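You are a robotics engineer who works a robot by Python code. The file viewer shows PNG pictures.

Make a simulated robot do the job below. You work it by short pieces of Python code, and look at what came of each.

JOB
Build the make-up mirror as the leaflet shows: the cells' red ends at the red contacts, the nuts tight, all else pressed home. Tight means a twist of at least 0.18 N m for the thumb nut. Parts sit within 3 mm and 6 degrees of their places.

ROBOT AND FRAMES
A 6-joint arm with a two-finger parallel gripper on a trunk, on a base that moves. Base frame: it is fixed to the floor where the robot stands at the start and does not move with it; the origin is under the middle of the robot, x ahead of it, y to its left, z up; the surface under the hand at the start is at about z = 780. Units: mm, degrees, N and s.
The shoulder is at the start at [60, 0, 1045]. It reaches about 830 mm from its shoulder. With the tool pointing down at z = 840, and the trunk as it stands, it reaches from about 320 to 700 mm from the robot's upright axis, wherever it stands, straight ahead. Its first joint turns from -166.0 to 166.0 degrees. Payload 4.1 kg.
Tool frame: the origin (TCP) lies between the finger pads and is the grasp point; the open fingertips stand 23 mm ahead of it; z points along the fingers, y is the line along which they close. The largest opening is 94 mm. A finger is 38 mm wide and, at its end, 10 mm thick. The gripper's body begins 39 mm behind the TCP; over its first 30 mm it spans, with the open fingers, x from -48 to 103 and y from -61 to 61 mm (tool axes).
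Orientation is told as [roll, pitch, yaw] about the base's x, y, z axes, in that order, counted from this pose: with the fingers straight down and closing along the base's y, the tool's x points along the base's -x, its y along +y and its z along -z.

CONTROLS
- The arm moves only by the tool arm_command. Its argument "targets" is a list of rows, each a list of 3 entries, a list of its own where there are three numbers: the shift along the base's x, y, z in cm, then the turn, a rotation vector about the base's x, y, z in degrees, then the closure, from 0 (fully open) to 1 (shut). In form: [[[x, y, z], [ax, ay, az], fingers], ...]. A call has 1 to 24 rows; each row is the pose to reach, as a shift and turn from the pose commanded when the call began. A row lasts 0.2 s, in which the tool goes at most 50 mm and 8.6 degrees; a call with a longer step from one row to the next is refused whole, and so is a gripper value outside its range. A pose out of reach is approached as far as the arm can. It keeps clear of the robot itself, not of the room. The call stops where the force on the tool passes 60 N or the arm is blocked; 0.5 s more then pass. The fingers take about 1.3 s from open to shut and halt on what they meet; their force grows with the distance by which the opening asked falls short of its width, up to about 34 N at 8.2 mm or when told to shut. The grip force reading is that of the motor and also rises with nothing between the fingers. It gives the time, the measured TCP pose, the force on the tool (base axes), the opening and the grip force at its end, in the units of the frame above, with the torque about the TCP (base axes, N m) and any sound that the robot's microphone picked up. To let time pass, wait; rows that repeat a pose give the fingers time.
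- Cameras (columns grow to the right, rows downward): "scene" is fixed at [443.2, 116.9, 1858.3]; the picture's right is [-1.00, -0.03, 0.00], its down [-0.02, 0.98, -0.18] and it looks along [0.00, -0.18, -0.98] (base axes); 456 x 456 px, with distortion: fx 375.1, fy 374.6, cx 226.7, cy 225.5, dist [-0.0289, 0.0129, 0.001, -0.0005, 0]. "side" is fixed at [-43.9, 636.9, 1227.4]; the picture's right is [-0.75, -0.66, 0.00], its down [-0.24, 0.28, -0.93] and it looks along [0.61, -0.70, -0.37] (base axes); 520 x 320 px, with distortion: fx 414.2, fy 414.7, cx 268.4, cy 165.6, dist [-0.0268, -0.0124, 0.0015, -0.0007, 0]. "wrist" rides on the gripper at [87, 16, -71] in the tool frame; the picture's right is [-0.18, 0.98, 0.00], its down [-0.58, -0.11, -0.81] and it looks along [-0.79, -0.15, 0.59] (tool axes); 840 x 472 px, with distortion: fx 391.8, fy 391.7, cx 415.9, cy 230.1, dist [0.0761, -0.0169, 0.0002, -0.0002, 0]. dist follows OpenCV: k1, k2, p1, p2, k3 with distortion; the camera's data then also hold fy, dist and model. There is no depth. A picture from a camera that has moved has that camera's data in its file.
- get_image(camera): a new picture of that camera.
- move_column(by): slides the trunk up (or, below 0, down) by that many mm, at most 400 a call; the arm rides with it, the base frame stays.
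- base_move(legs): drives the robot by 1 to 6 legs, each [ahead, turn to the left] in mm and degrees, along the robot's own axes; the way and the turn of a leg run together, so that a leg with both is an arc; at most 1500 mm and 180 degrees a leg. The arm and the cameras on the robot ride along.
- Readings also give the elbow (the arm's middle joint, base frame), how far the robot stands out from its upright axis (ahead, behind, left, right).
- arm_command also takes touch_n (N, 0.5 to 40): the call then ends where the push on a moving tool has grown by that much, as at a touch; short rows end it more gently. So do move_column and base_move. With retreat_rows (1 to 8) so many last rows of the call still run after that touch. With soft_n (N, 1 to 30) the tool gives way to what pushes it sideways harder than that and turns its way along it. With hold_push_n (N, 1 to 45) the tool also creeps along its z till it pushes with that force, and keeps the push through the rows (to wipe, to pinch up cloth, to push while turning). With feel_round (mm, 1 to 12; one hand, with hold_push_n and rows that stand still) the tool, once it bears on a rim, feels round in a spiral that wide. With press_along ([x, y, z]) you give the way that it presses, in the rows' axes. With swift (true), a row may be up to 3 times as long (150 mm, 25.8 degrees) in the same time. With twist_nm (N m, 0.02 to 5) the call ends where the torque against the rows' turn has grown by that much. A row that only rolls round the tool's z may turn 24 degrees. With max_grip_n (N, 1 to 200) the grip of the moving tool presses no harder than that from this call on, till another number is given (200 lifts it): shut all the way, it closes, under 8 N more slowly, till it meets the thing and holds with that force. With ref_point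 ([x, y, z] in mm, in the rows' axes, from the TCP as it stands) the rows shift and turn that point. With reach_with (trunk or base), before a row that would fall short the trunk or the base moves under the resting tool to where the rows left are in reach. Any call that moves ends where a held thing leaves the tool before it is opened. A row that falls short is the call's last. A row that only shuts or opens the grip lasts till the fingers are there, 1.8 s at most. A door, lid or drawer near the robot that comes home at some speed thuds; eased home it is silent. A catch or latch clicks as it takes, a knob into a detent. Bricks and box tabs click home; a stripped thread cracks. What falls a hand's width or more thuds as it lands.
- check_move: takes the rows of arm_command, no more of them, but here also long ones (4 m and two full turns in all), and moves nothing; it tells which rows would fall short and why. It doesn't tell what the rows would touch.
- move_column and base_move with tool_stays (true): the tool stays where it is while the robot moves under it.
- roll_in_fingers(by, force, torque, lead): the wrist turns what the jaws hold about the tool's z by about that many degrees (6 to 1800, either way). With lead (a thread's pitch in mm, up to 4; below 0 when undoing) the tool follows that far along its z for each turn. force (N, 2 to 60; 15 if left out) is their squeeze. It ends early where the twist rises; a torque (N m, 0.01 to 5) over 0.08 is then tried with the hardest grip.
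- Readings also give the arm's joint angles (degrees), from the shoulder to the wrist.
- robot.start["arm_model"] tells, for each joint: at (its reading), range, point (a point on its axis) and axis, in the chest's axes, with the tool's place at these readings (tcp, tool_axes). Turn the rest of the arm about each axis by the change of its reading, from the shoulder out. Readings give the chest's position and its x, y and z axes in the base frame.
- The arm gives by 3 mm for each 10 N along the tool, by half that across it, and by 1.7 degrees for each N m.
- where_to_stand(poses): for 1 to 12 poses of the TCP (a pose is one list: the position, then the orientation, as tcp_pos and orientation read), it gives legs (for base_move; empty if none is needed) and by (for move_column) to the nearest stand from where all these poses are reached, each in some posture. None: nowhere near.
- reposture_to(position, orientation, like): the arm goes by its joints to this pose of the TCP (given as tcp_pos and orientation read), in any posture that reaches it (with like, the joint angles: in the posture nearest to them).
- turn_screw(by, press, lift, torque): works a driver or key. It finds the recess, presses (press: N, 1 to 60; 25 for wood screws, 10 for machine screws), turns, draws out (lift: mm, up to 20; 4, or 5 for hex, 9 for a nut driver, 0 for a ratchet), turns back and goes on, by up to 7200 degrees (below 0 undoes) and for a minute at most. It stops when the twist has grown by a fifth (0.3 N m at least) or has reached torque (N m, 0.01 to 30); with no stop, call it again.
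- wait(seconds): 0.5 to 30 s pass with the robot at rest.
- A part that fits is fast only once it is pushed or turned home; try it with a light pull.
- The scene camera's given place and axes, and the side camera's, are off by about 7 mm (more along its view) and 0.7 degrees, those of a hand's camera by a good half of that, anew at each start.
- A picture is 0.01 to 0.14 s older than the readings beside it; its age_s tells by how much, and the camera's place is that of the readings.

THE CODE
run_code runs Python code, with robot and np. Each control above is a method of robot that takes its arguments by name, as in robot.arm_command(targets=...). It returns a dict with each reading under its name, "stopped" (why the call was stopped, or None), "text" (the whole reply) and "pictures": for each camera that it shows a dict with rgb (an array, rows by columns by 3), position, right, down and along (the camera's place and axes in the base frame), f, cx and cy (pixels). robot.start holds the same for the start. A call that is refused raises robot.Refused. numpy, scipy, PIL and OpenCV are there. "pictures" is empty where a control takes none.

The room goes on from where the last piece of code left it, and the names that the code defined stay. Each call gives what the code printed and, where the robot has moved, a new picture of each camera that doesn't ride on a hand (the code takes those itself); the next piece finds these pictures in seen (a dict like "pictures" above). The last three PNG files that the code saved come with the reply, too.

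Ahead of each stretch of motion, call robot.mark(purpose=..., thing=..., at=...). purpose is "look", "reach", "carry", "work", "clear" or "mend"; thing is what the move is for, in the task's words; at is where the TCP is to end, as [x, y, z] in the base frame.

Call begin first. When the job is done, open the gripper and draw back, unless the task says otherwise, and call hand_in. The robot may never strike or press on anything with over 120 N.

Request:
begin()

```text
The code runs in /workdir/runs/start0.
time_s: 0.0
tcp_pos: [472.8, 54.7, 1056.6]
orientation: [0.0, 0.0, -0.1]
ft_force: [-0.4, -0.3, -0.1]
ft_torque: [0.05, -0.02, 0.01]
finger_gap: 93.9
grip_force: 0.1
joint angles: [-7.7, 11.1, 0.0, 104.1, 0.0, 64.8, 7.7]
elbow: [155.9, 10.7, 1345.6]
trunk travel left (down, up): [-475.0, 115.0]
robot x, y, heading: [-3.1, -0.7, -0.1]
stands out: [520.0, 255.0, 268.0, 268.0]
chest position: [-0.2, -0.5, 1044.5]
chest axes: [[1.0, 0.0, 0.0], [0.0, 1.0, -0.0001], [0.0, 0.0001, 1.0]]
at 0 s; pictures: scene, side
```

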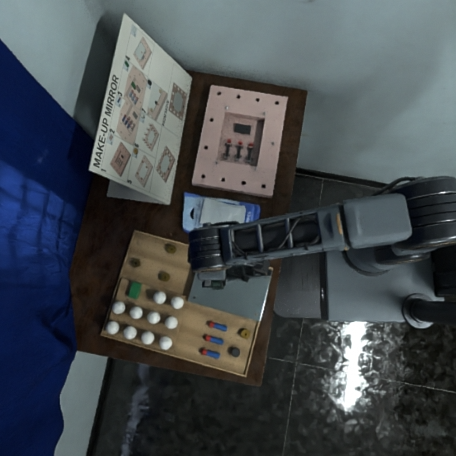

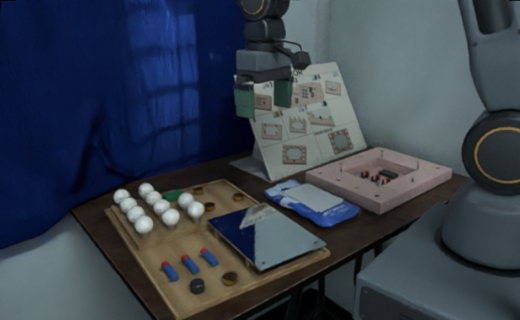

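```python
from PIL import Image
import cv2, json
print(robot.start.keys())
print(robot.start['text'])
print(robot.start['arm_model'])
def save(name, rgb, s=1, crop=None):
    im=rgb
    if crop is not None:
        x0,y0,x1,y1=crop; im=rgb[y0:y1,x0:x1]
    if s!=1: im=cv2.resize(np.ascontiguousarray(im),None,fx=s,fy=s,interpolation=cv2.INTER_CUBIC)
    Image.fromarray(im).save(name)
r=robot.get_image(camera='wrist')
print(r.keys(), r['text'])
W0=r['pictures']['wrist']
print({k:v for k,v in W0.items() if k!='rgb'})
save('w0.png',W0['rgb'],2)
S0=robot.start['pictures']['scene']; D0=robot.start['pictures']['side']
print({k:v for k,v in S0.items() if k!='rgb'})
print({k:v for k,v in D0.items() if k!='rgb'})
save('s0.png',S0['rgb'],4,(60,0,330,400))
save('d0.png',D0['rgb'],4,(80,40,480,320))
```

```text
dict_keys(['stopped', 'text', 'time_s', 'tcp_pos', 'orientation', 'ft_force', 'ft_torque', 'finger_gap', 'grip_force', 'joint angles', 'elbow', 'trunk travel left (down, up)', 'robot x, y, heading', 'stands out', 'chest position', 'chest axes', 'pictures', 'arm_model'])
time_s: 0.0
tcp_pos: [472.8, 54.7, 1056.6]
orientation: [0.0, 0.0, -0.1]
ft_force: [-0.4, -0.3, -0.1]
ft_torque: [0.05, -0.02, 0.01]
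finger_gap: 93.9
grip_force: 0.1
joint angles: [-7.7, 11.1, 0.0, 104.1, 0.0, 64.8, 7.7]
elbow: [155.9, 10.7, 1345.6]
trunk travel left (down, up): [-475.0, 115.0]
robot x, y, heading: [-3.1, -0.7, -0.1]
stands out: [520.0, 255.0, 268.0, 268.0]
chest position: [-0.2, -0.5, 1044.5]
chest axes: [[1.0, 0.0, 0.0], [0.0, 1.0, -0.0001], [0.0, 0.0001, 1.0]]
{'at': [-7.65, 11.15, 0.0, 104.08, 0.0, 64.77, 7.65], 'range': [[-164.0, 164.0], [-84.0, 118.0], [0.0, 0.0], [2.0, 147.0], [-164.0, 164.0], [-115.0, 115.0], [-172.0, 172.0]], 'point': [[60.0, -0.1, -160.8], [60.0, -0.1, 0.1], [77.9, 2.3, 91.9], [155.0, 12.7, 299.3], [267.0, 27.7, 286.2], [472.3, 55.3, 188.5], [472.3, 55.3, 118.5]], 'axis': [[0.0, 0.0001, -1.0], [-0.1332, 0.9911, 0.0001], [0.0, 0.0, 0.0], [-0.1332, 0.9911, 0.0001], [0.8965, 0.1205, -0.4262], [-0.1332, 0.9911, 0.0], [0.0, 0.0, -1.0]], 'slides': [False, False, False, False, False, False, False], 'tcp': [472.3, 55.3, 11.5], 'tool_axes': [[-1.0, 0.0, 0.0], [0.0, 1.0, 0.0], [0.0, 0.0, -1.0]]}
dict_keys(['stopped', 'text', 'taken', 'pictures']) taken
{'position': array([ 386.7,   71.1, 1127.8]), 'right': array([1.828e-01, 9.831e-01, 7.000e-04]), 'down': array([ 0.5807, -0.1085,  0.8068]), 'along': array([ 0.7933, -0.1471, -0.5908]), 'f': 391.8, 'cx': 415.9, 'cy': 230.1, 'fy': 391.7, 'dist': array([ 0.0761, -0.0169,  0.0002, -0.0002,  0.    ]), 'model': 'radial', 'age_s': 0.026}
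{'position': array([ 443.2,  116.9, 1858.3]), 'right': array([-0.9997, -0.0251,  0.    ]), 'down': array([-0.0247,  0.9833, -0.1803]), 'along': array([ 0.0045, -0.1803, -0.9836]), 'f': 375.1, 'cx': 226.7, 'cy': 225.5, 'fy': 374.6, 'dist': array([-0.0289,  0.0129,  0.001 , -0.0005,  0.    ]), 'model': 'radial', 'age_s': 0.058}
{'position': array([ -43.9,  636.9, 1227.4]), 'right': array([-0.7525, -0.6586,  0.    ]), 'down': array([-0.2407,  0.2751, -0.9308]), 'along': array([ 0.613 , -0.7004, -0.3655]), 'f': 414.2, 'cx': 268.4, 'cy': 165.6, 'fy': 414.7, 'dist': array([-0.0268, -0.0124,  0.0015, -0.0007,  0.    ]), 'model': 'radial', 'age_s': 0.063}
at 0 s; pictures: w0.png, s0.png, d0.png
```

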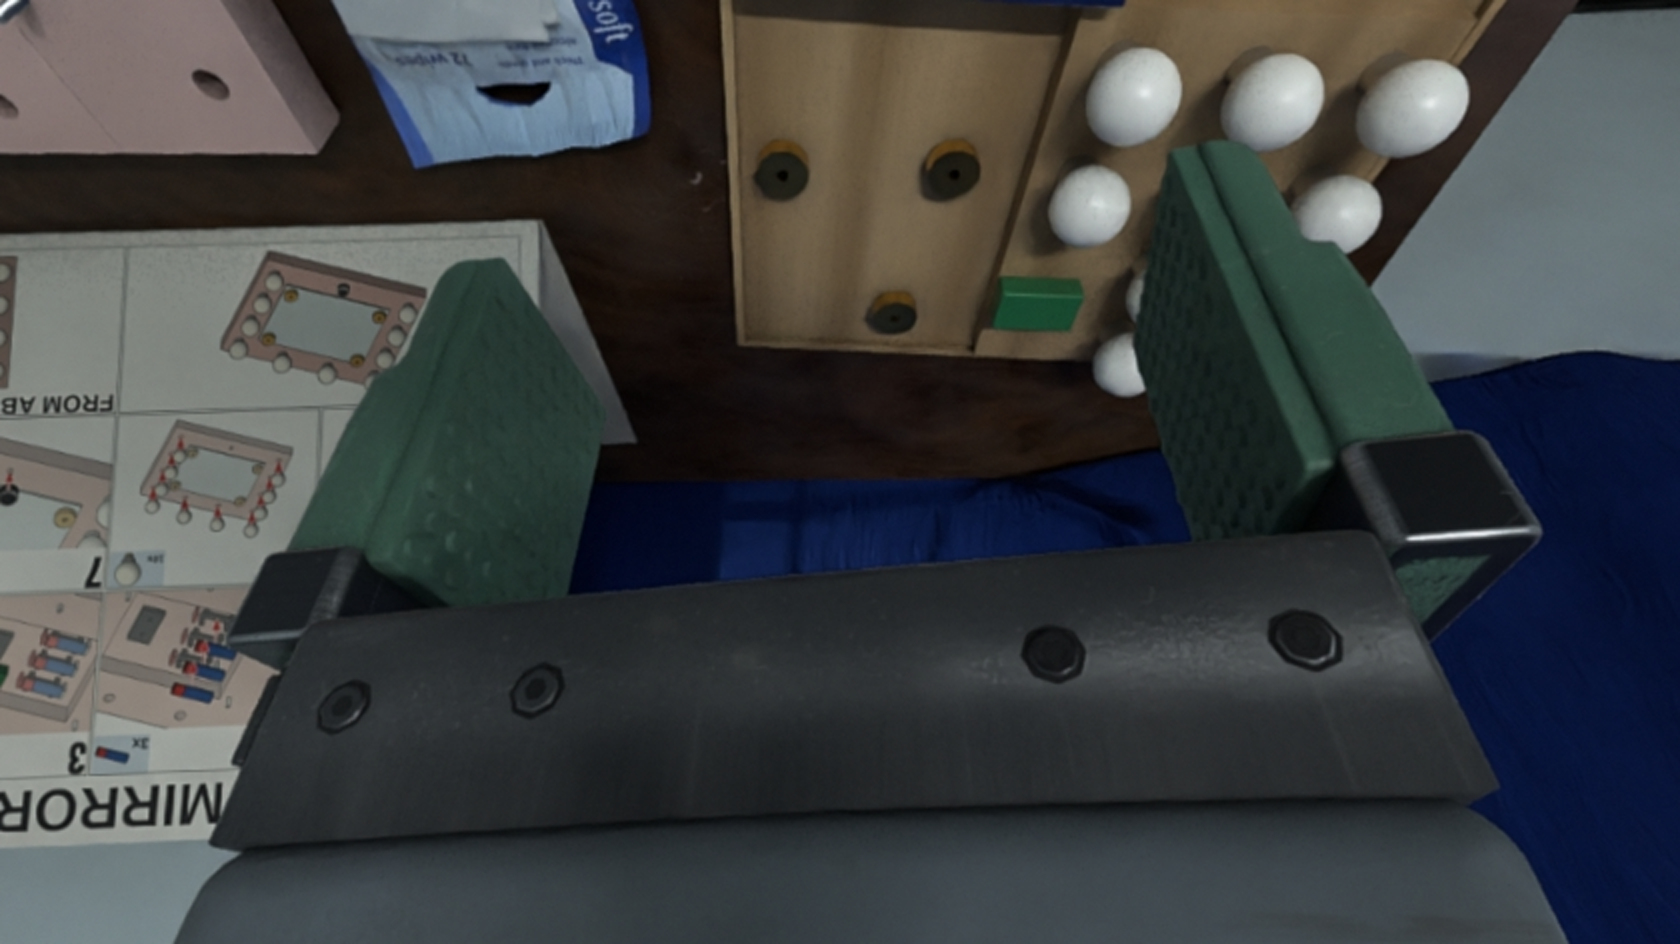

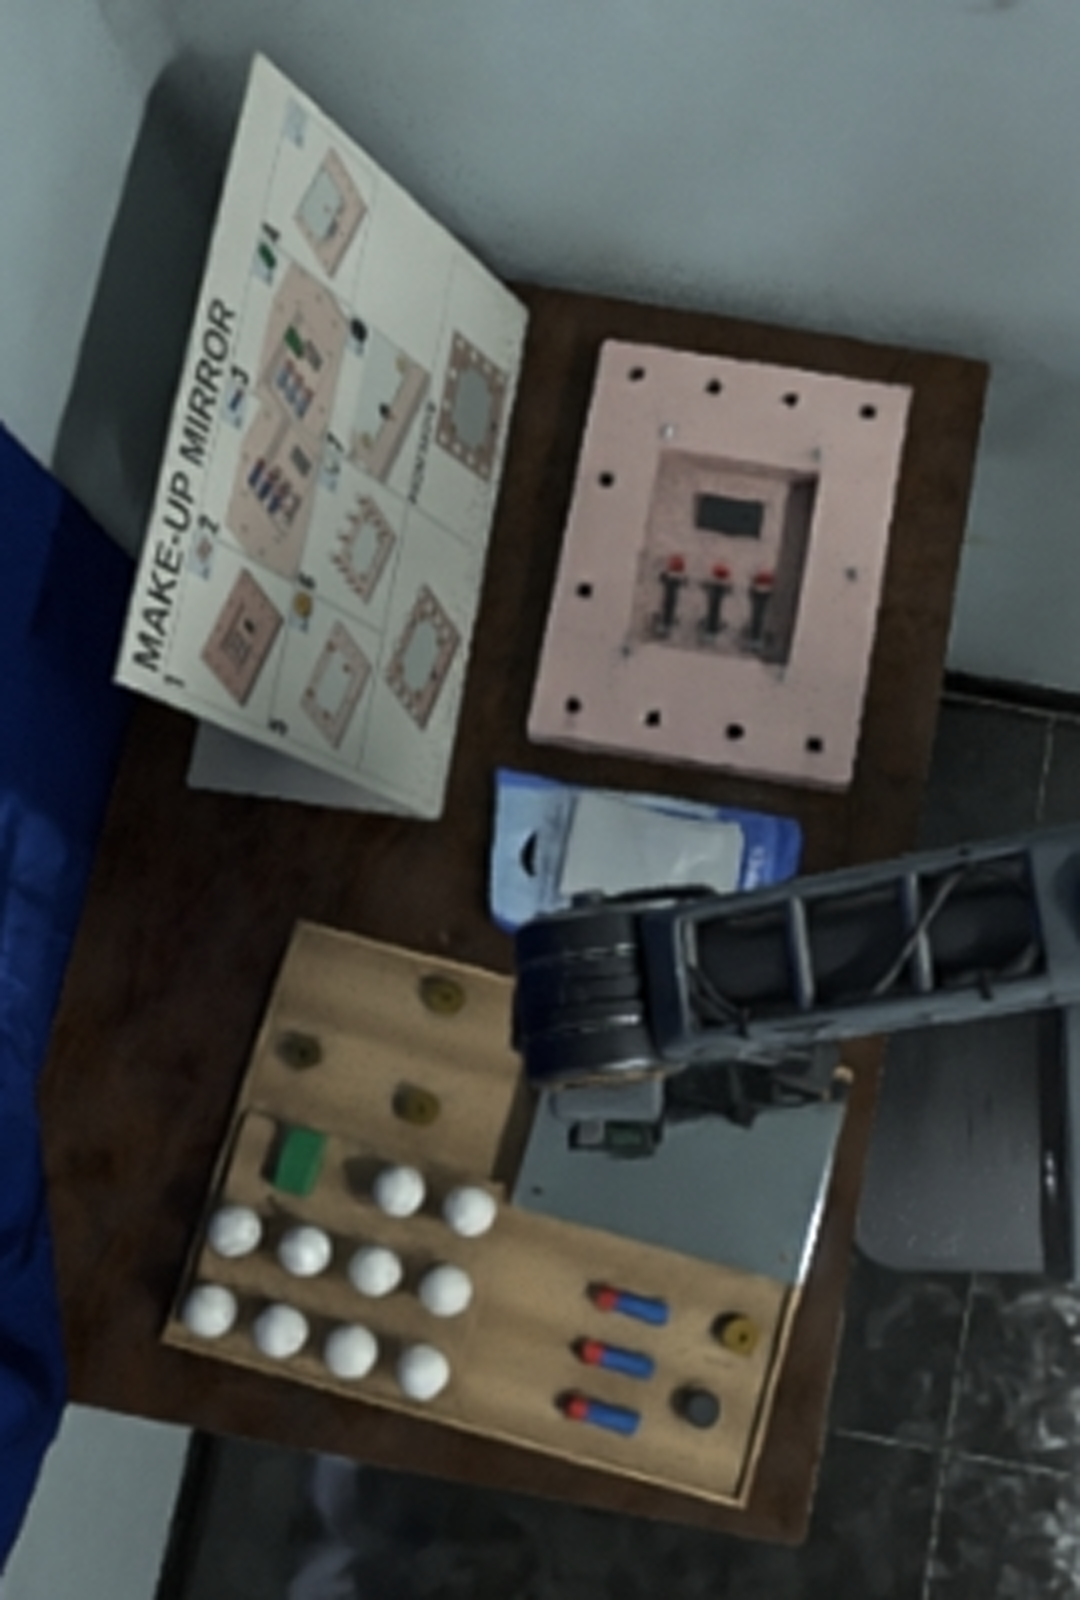

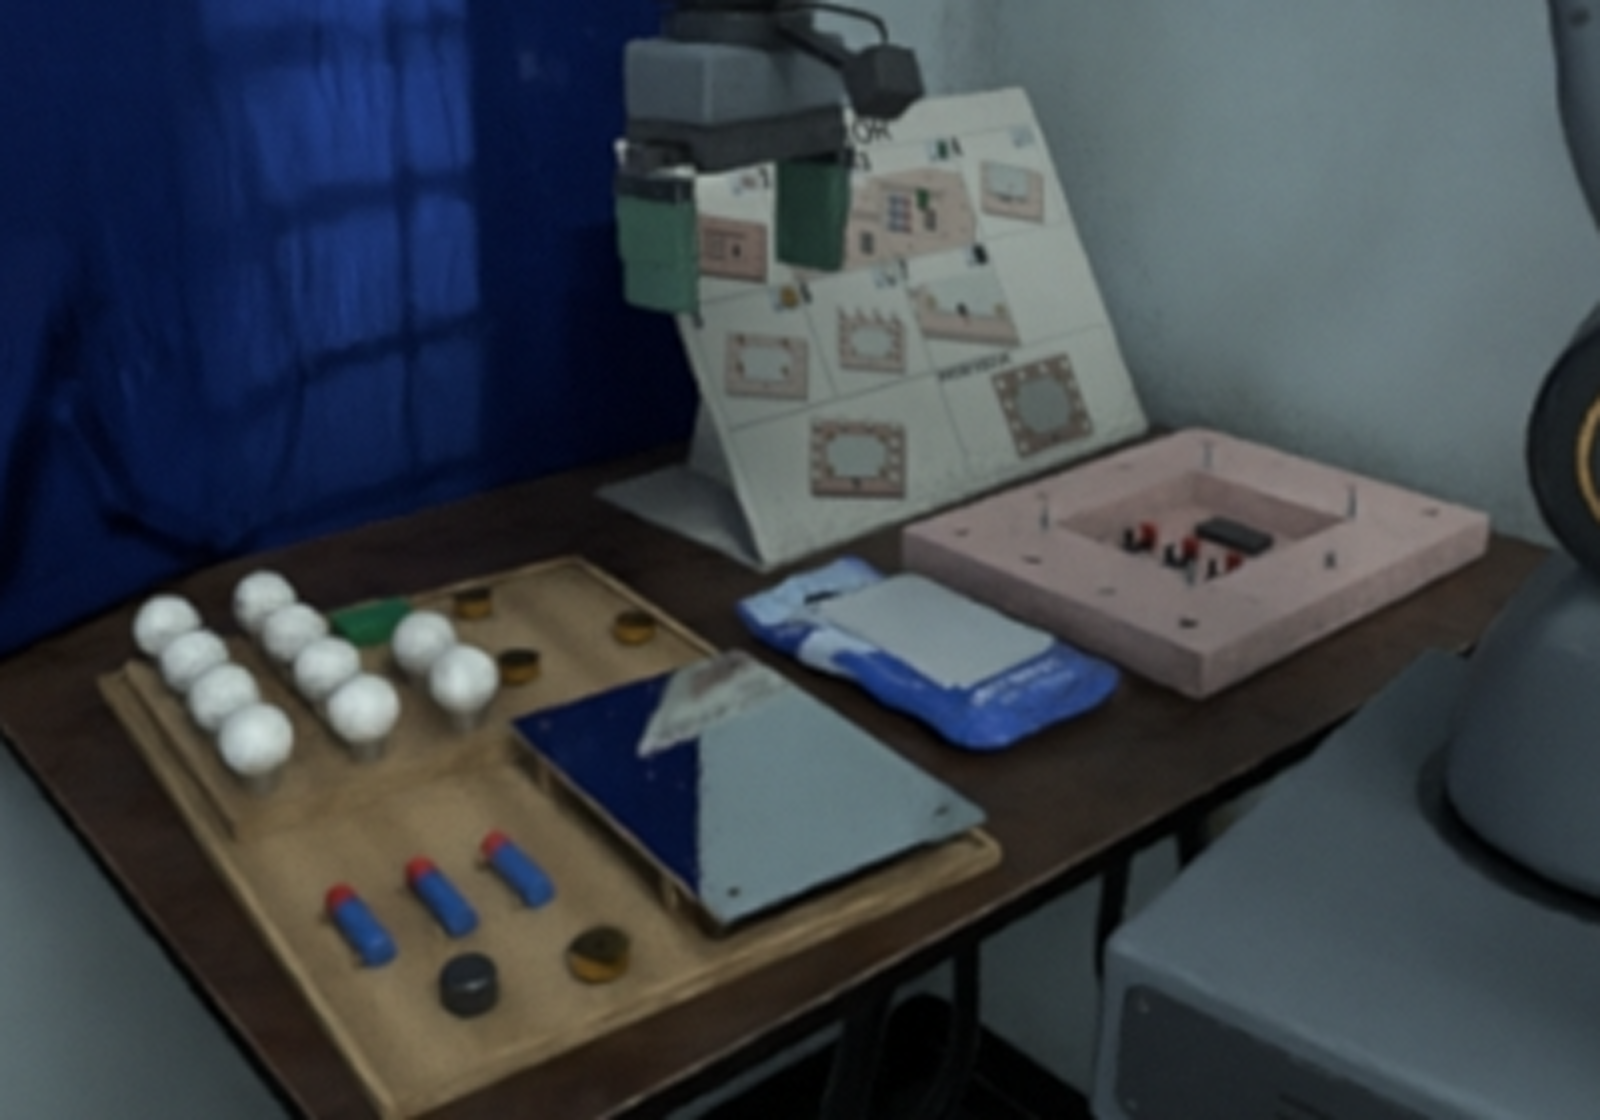

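```python
from scipy.spatial.transform import Rotation as Rot
from scipy.optimize import least_squares
def grab(cam,n=1):
    acc=None
    for i in range(n):
        p=robot.get_image(camera=cam)['pictures'][cam]
        acc=p['rgb'].astype(np.float32) if acc is None else acc+p['rgb']
    p=dict(p); p['f32']=acc/n; p['rgb']=np.clip(acc/n+0.5,0,255).astype(np.uint8)
    return p
def K(p): return np.array([[p['f'],0,p['cx']],[0,p['fy'],p['cy']],[0,0,1.]])
def Rc(p): return np.array([p['right'],p['down'],p['along']])
def proj(p,X):
    X=np.asarray(X,float); sh=X.shape[:-1]
    c=(X.reshape(-1,3)-p['position'])@Rc(p).T
    x=c[:,0]/c[:,2]; y=c[:,1]/c[:,2]
    k1,k2,p1,p2,k3=p['dist']; r2=x*x+y*y
    g=1+k1*r2+k2*r2*r2+k3*r2**3
    xd=x*g+2*p1*x*y+p2*(r2+2*x*x); yd=y*g+p1*(r2+2*y*y)+2*p2*x*y
    uv=np.stack([p['f']*xd+p['cx'],p['fy']*yd+p['cy']],-1)
    uv[(c[:,2]<=0)|(r2>2.6)]=-1e4
    return uv.reshape(sh+(2,))
def ray(p,uv):
    uv=np.asarray(uv,float).reshape(-1,1,2)
    n=cv2.undistortPointsIter(uv,K(p),np.asarray(p['dist'],float),None,None,(3,50,1e-9)).reshape(-1,2)
    d=np.c_[n,np.ones(len(n))]@Rc(p)
    return d/np.linalg.norm(d,axis=1,keepdims=True)
def onz(p,uv,z):
    d=ray(p,uv); t=(z-p['position'][2])/d[:,2]
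    return np.squeeze(p['position']+d*t[:,None])
def tri(obs):
    A=np.zeros((3,3)); b=np.zeros(3)
    for p,uv in obs:
        d=ray(p,uv)[0]; M=np.eye(3)-np.outer(d,d); A+=M; b+=M@p['position']
    X=np.linalg.solve(A,b)
    return X,[np.round(proj(p,X)-uv,1) for p,uv in obs]
def rect(p,o,ex,ey,w,h,s):
    u,v=np.meshgrid(np.arange(int(w*s))/s,np.arange(int(h*s))/s)
    X=np.asarray(o,float)+u[...,None]*np.asarray(ex,float)+v[...,None]*np.asarray(ey,float)
    uv=proj(p,X).astype(np.float32)
    return np.clip(cv2.remap(p.get('f32',p['rgb']),uv[...,0],uv[...,1],cv2.INTER_CUBIC),0,255).astype(np.uint8)
S0=grab('scene',12); D0=grab('side',12); W0=grab('wrist',6)
def sc(x,y): return ((x+.5)/4-.5+60,(y+.5)/4-.5)
def sd(x,y): return ((x+.5)/4-.5+80,(y+.5)/4-.5+40)
def sw(x,y): return ((x+.5)/2-.5,(y+.5)/2-.5)
pts={'frame NL':(sc(850,780),sd(1203,655)),'frame FL':(sc(530,737),sd(903,530)),'frame FR':(sc(605,340),sd(1195,428)),'frame NR':(sc(912,386),sd(1488,515)),
'leaf BL':(sc(440,820),sd(765,568)),'leaf BR':(sc(528,312),sd(1148,425)),'leaf TR':(sc(258,52),sd(1022,88)),
'knob':(sc(700,1408),sd(468,975)),'nut4':(sc(740,1334),sd(600,945)),'nut1':(sc(441,995),sd(634,620)),'nut2':(sc(417,1107),sd(517,658)),'nut3':(sc(300,1050),sd(474,598)),
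'bulb':(sc(423,1372),sd(256,740)),'bulb2':(sc(469,1211),sd(463,679)),'bulb3':(sc(209,1311),sd(167,627)),
'mirhole1':(sc(537,1190),sd(548,720)),'mirhole2':(sc(783,1253),sd(733,891)),'cell1':(sc(630,1303),sd(518,868)),'cell3':(sc(603,1413),sd(362,925)),
'traycorner':(sc(743,1503),sd(390,1120)),'tray2':(sc(302,922),sd(580,558))}
for k,(a,b) in pts.items():
    X,e=tri([(S0,a),(D0,b)]); print(k,X.round(1),e)
BL=tri([(S0,pts['leaf BL'][0]),(D0,pts['leaf BL'][1])])[0];BR=tri([(S0,pts['leaf BR'][0]),(D0,pts['leaf BR'][1])])[0];TR=tri([(S0,pts['leaf TR'][0]),(D0,pts['leaf TR'][1])])[0]
ex=(BR-BL);w=np.linalg.norm(ex);ex/=w;ey=BR-TR;h=np.linalg.norm(ey);ey/=h
print(w,h,ex,ey)
save('l1.png',rect(S0,BL-ey*h,ex,ey,w,h,4))
save('l2.png',rect(W0,BL-ey*h,ex,ey,w,h,4))
save('l3.png',rect(D0,BL-ey*h,ex,ey,w,h,4))
```

```text
frame NL [ 319.9 -170.2  802.6] [array([-0.6,  0.3]), array([ 0.9, -0.1])]
frame FL [ 552.4 -195.4  808.7] [array([-0.3,  0.2]), array([ 0.4, -0. ])]
frame FR [ 506.8 -515.5  808.4] [array([ 0.3, -0.2]), array([-0.3,  0. ])]
frame NR [ 270.1 -484.5  806.6] [array([ 0.5, -0.3]), array([-0.6,  0.1])]
leaf BL [ 620.5 -137.   780.8] [array([-0.8,  0.7]), array([ 1.2, -0.1])]
leaf BR [ 568.  -552.   787.6] [array([ 0.7, -0.5]), array([-0.8,  0.1])]
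leaf TR [ 714.1 -564.5 1047.2] [array([ 0.4, -0.3]), array([-0.3,  0. ])]
knob [422.2 277.3 787.2] [array([-1.8,  2. ]), array([ 4.3, -0. ])]
nut4 [395.6 226.6 787.5] [array([-1.7,  1.7]), array([ 3.9, -0.1])]
nut1 [611.4  -5.3 792.2] [array([-1. ,  0.9]), array([ 1.5, -0. ])]
nut2 [624.8  75.5 792.5] [array([-1.2,  1.2]), array([2.1, 0. ])]
nut3 [710.2  37.1 791.5] [array([-1.1,  1.1]), array([1.7, 0.1])]
bulb [607.9 254.6 820.5] [array([-1.8,  2.3]), array([3.9, 0.2])]
bulb2 [581.7 147.  821.4] [array([-1.6,  1.7]), array([2.9, 0.1])]
bulb3 [752.8 218.3 822.8] [array([-1.6,  2.1]), array([3.1, 0.3])]
mirhole1 [536.6 130.6 806.7] [array([-1.2,  1.2]), array([2.2, 0. ])]
mirhole2 [367.9 170.6 798.9] [array([-1.9,  1.7]), array([ 3.9, -0.2])]
cell1 [471.7 207.8 783.5] [array([-1.5,  1.6]), array([ 3.3, -0. ])]
cell3 [488.5 283.  783.9] [array([-1.7,  2.1]), array([4.2, 0.1])]
traycorner [391.1 342.4 772.1] [array([-1.8,  2.3]), array([ 5.2, -0.1])]
tray2 [715.5 -57.  786.9] [array([-0.8,  0.7]), array([1.2, 0. ])]
418.3215170451953 298.16718733792624 [-0.1254194  -0.99197148  0.01620335] [-0.48989634  0.04185858 -0.87077519]
at 0 s; pictures: l1.png, l2.png, l3.png
```

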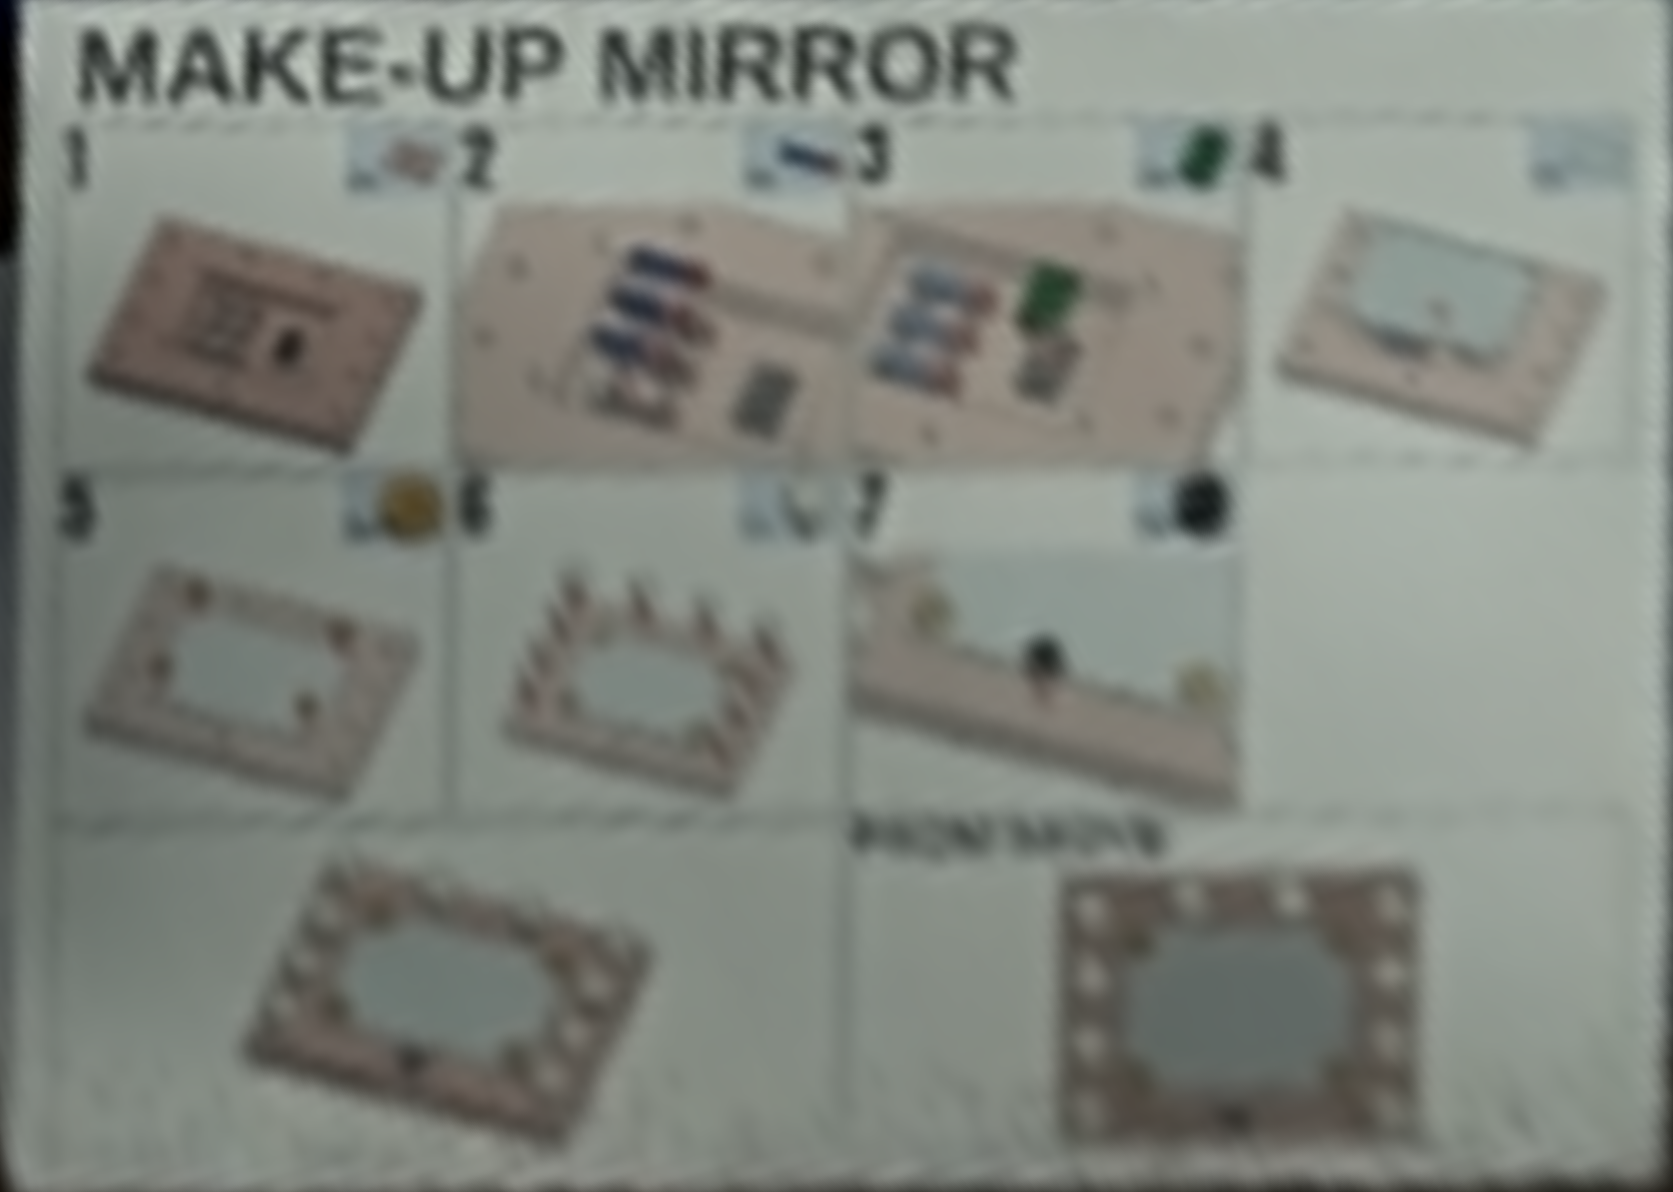

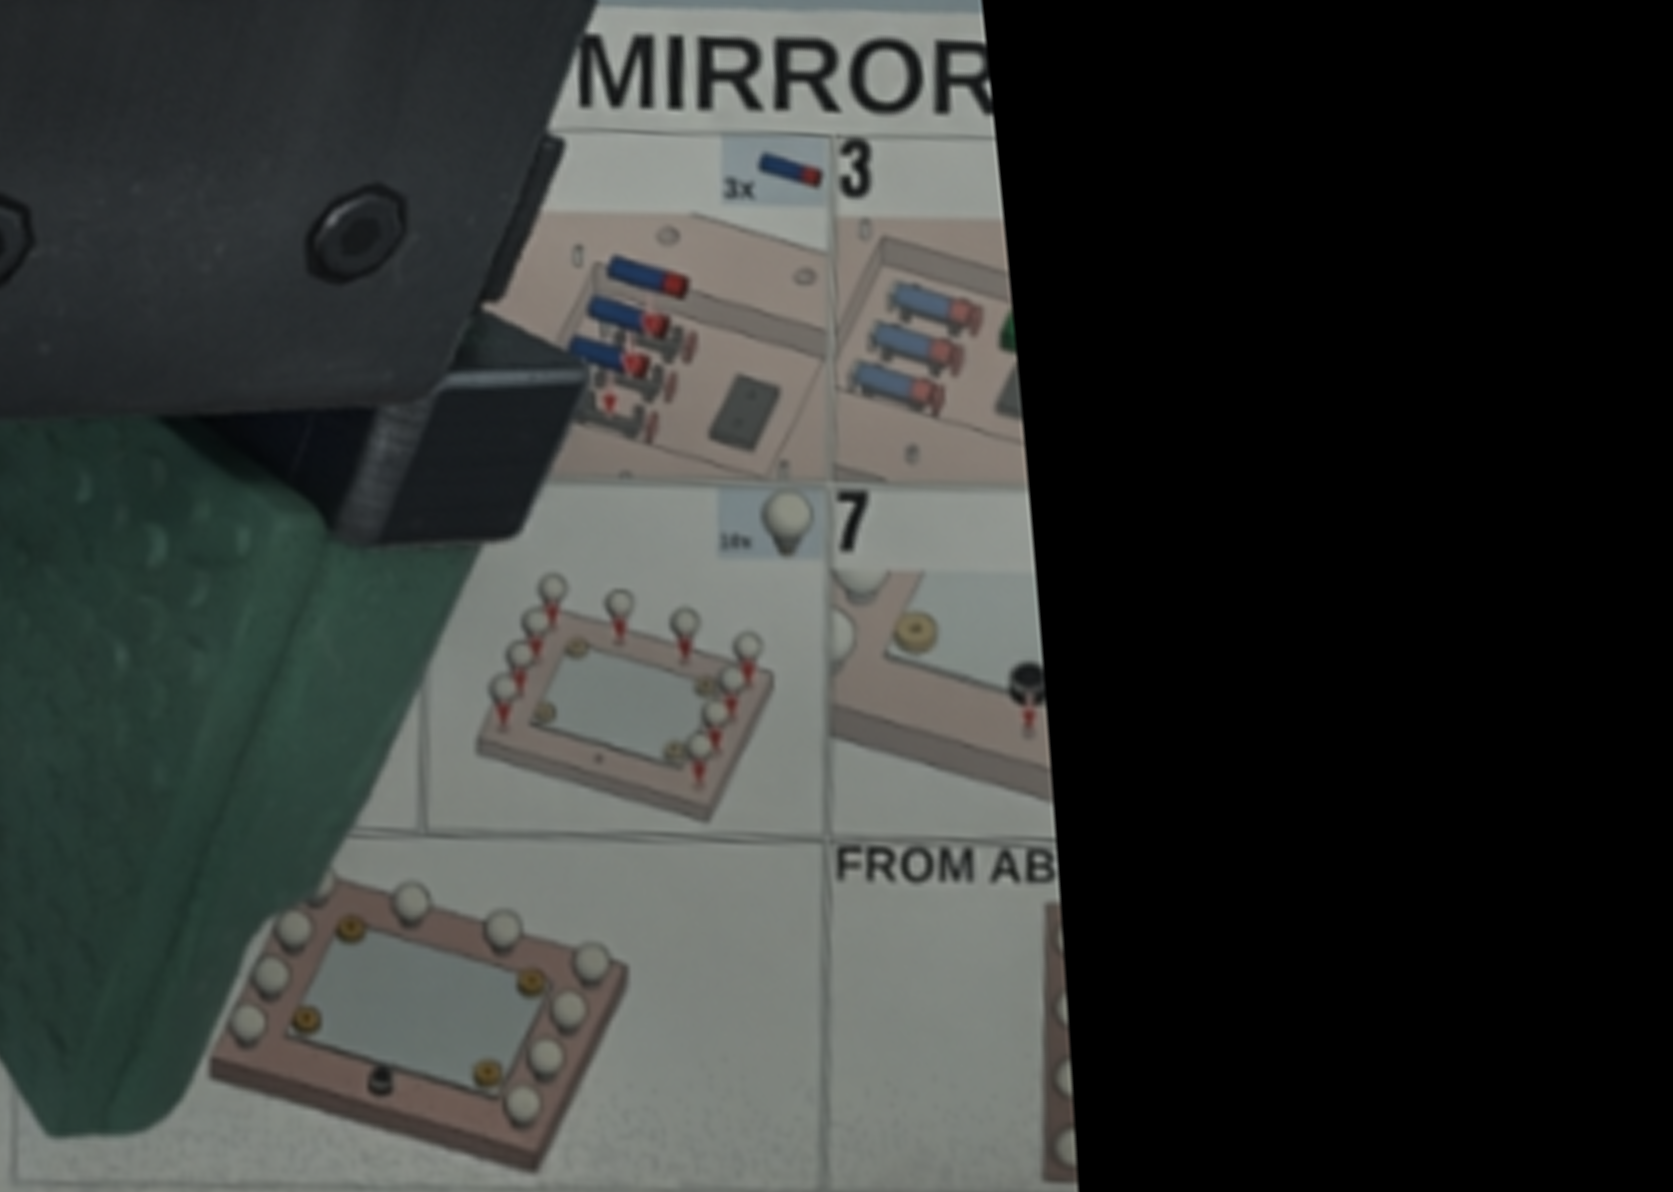

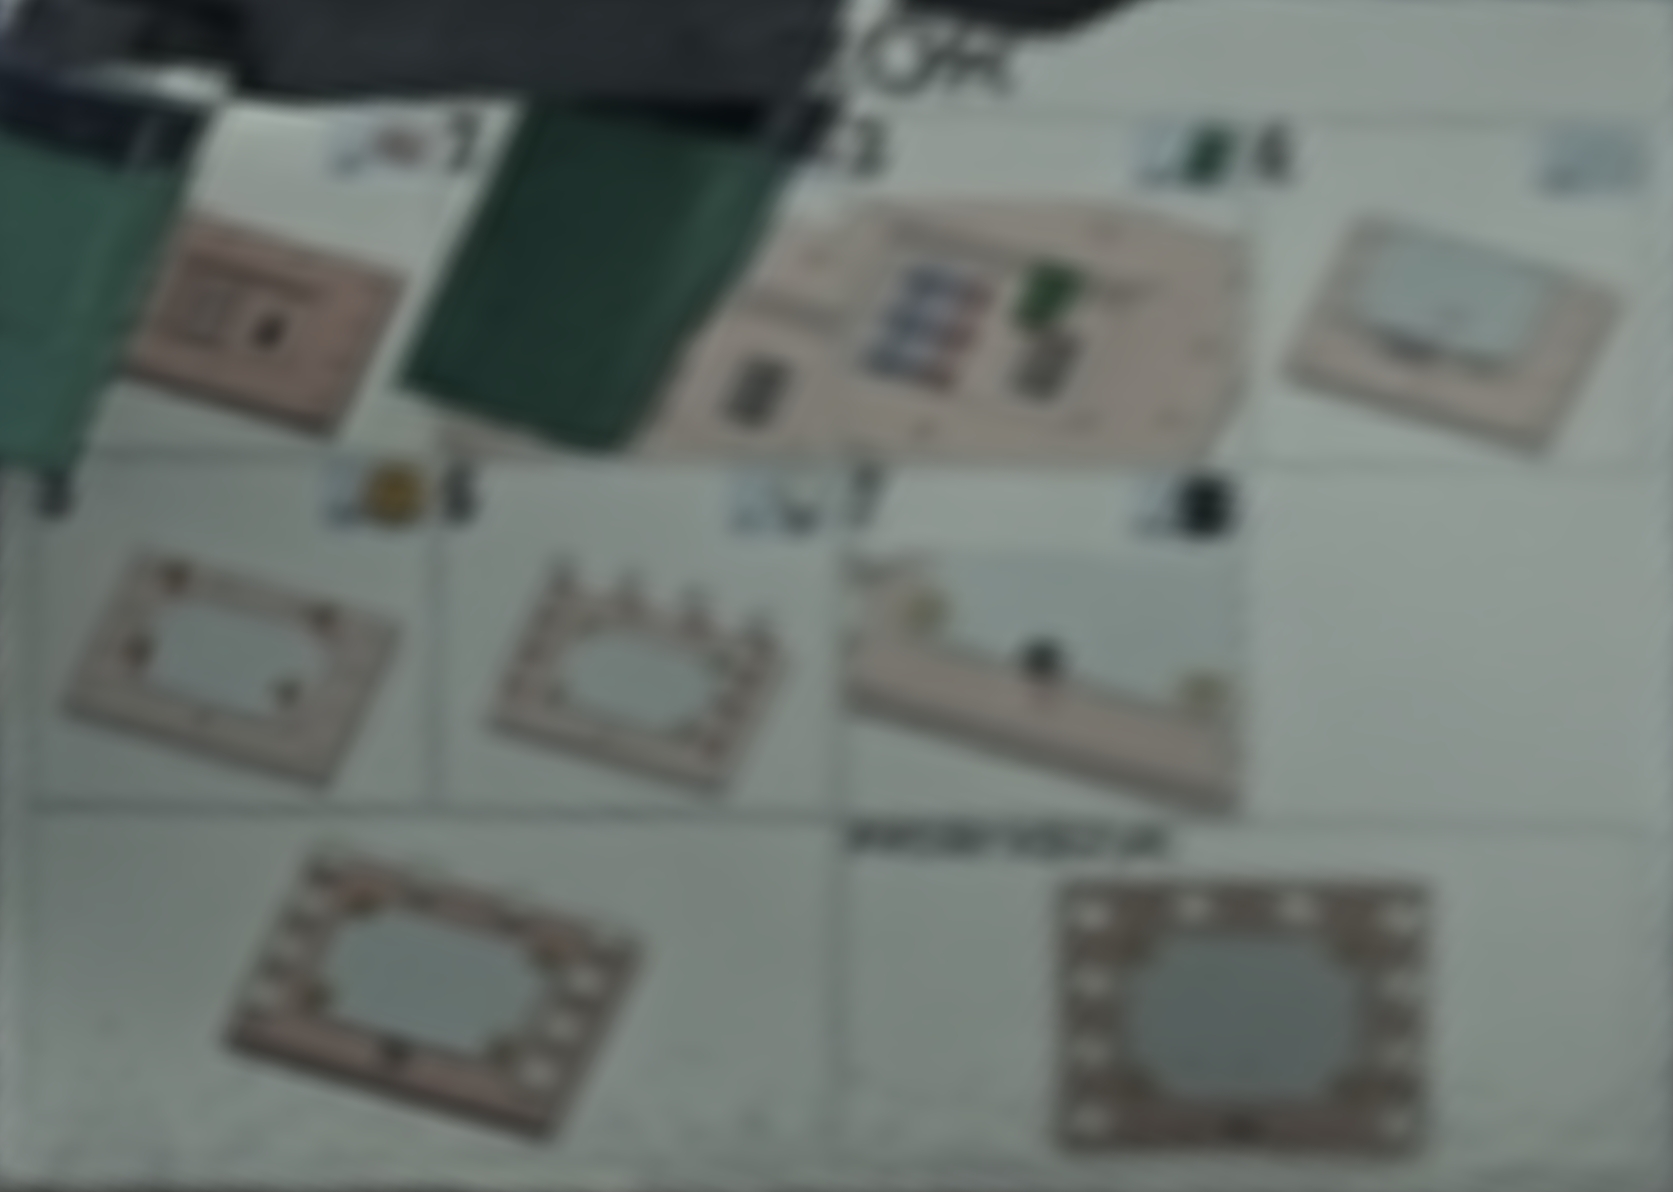

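```python
def top(p,c,z,half,s,grid=None,gain=1.0,yaw=0):
    # picture: up = +x (turned by yaw), right = -y
    hx,hy=half if hasattr(half,'__len__') else (half,half)
    a=np.radians(yaw); ux=np.array([np.cos(a),np.sin(a),0]); uy=np.array([-np.sin(a),np.cos(a),0])
    o=np.array([c[0],c[1],z])+ux*hx+uy*hy
    im=rect(p,o,-uy,-ux,2*hy,2*hx,s)
    im=np.clip(255*(im/255.*gain)**0.8,0,255).astype(np.uint8)
    if grid and yaw==0:
        for x in np.arange(np.ceil((c[0]-hx)/grid)*grid,c[0]+hx,grid):
            v=int(round((c[0]+hx-x)*s)); cv2.line(im,(0,v),(12,v),(255,255,0),1); cv2.putText(im,'%d'%x,(14,v+4),0,0.4,(255,255,0),1)
        for y in np.arange(np.ceil((c[1]-hy)/grid)*grid,c[1]+hy,grid):
            u=int(round((c[1]+hy-y)*s)); cv2.line(im,(u,0),(u,12),(255,255,0),1); cv2.putText(im,'%d'%y,(u-12,24),0,0.4,(255,255,0),1)
    return im
save('t1.png',top(S0,(570,140),795,(250,230),2.5,50,1.2))
save('t2.png',top(S0,(410,-340),808,(170,200),3.5,20,1.2))
save('t3.png',np.clip(D0['f32']*1.6,0,255).astype(np.uint8),7,(95,170,340,320))
print(robot.where_to_stand(poses=[[752,218,830,0,0,-13],[300,-460,840,0,0,-8],[480,-490,840,0,0,-8],[396,226,810,0,0,-13],[488,283,805,0,0,-13]])['text'])
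```

```text
legs: [[150.0, 0.0], [0.0, 15.0]]
by: 100.0
at 0 s; pictures: scene, side, t1.png, t2.png, t3.png
```

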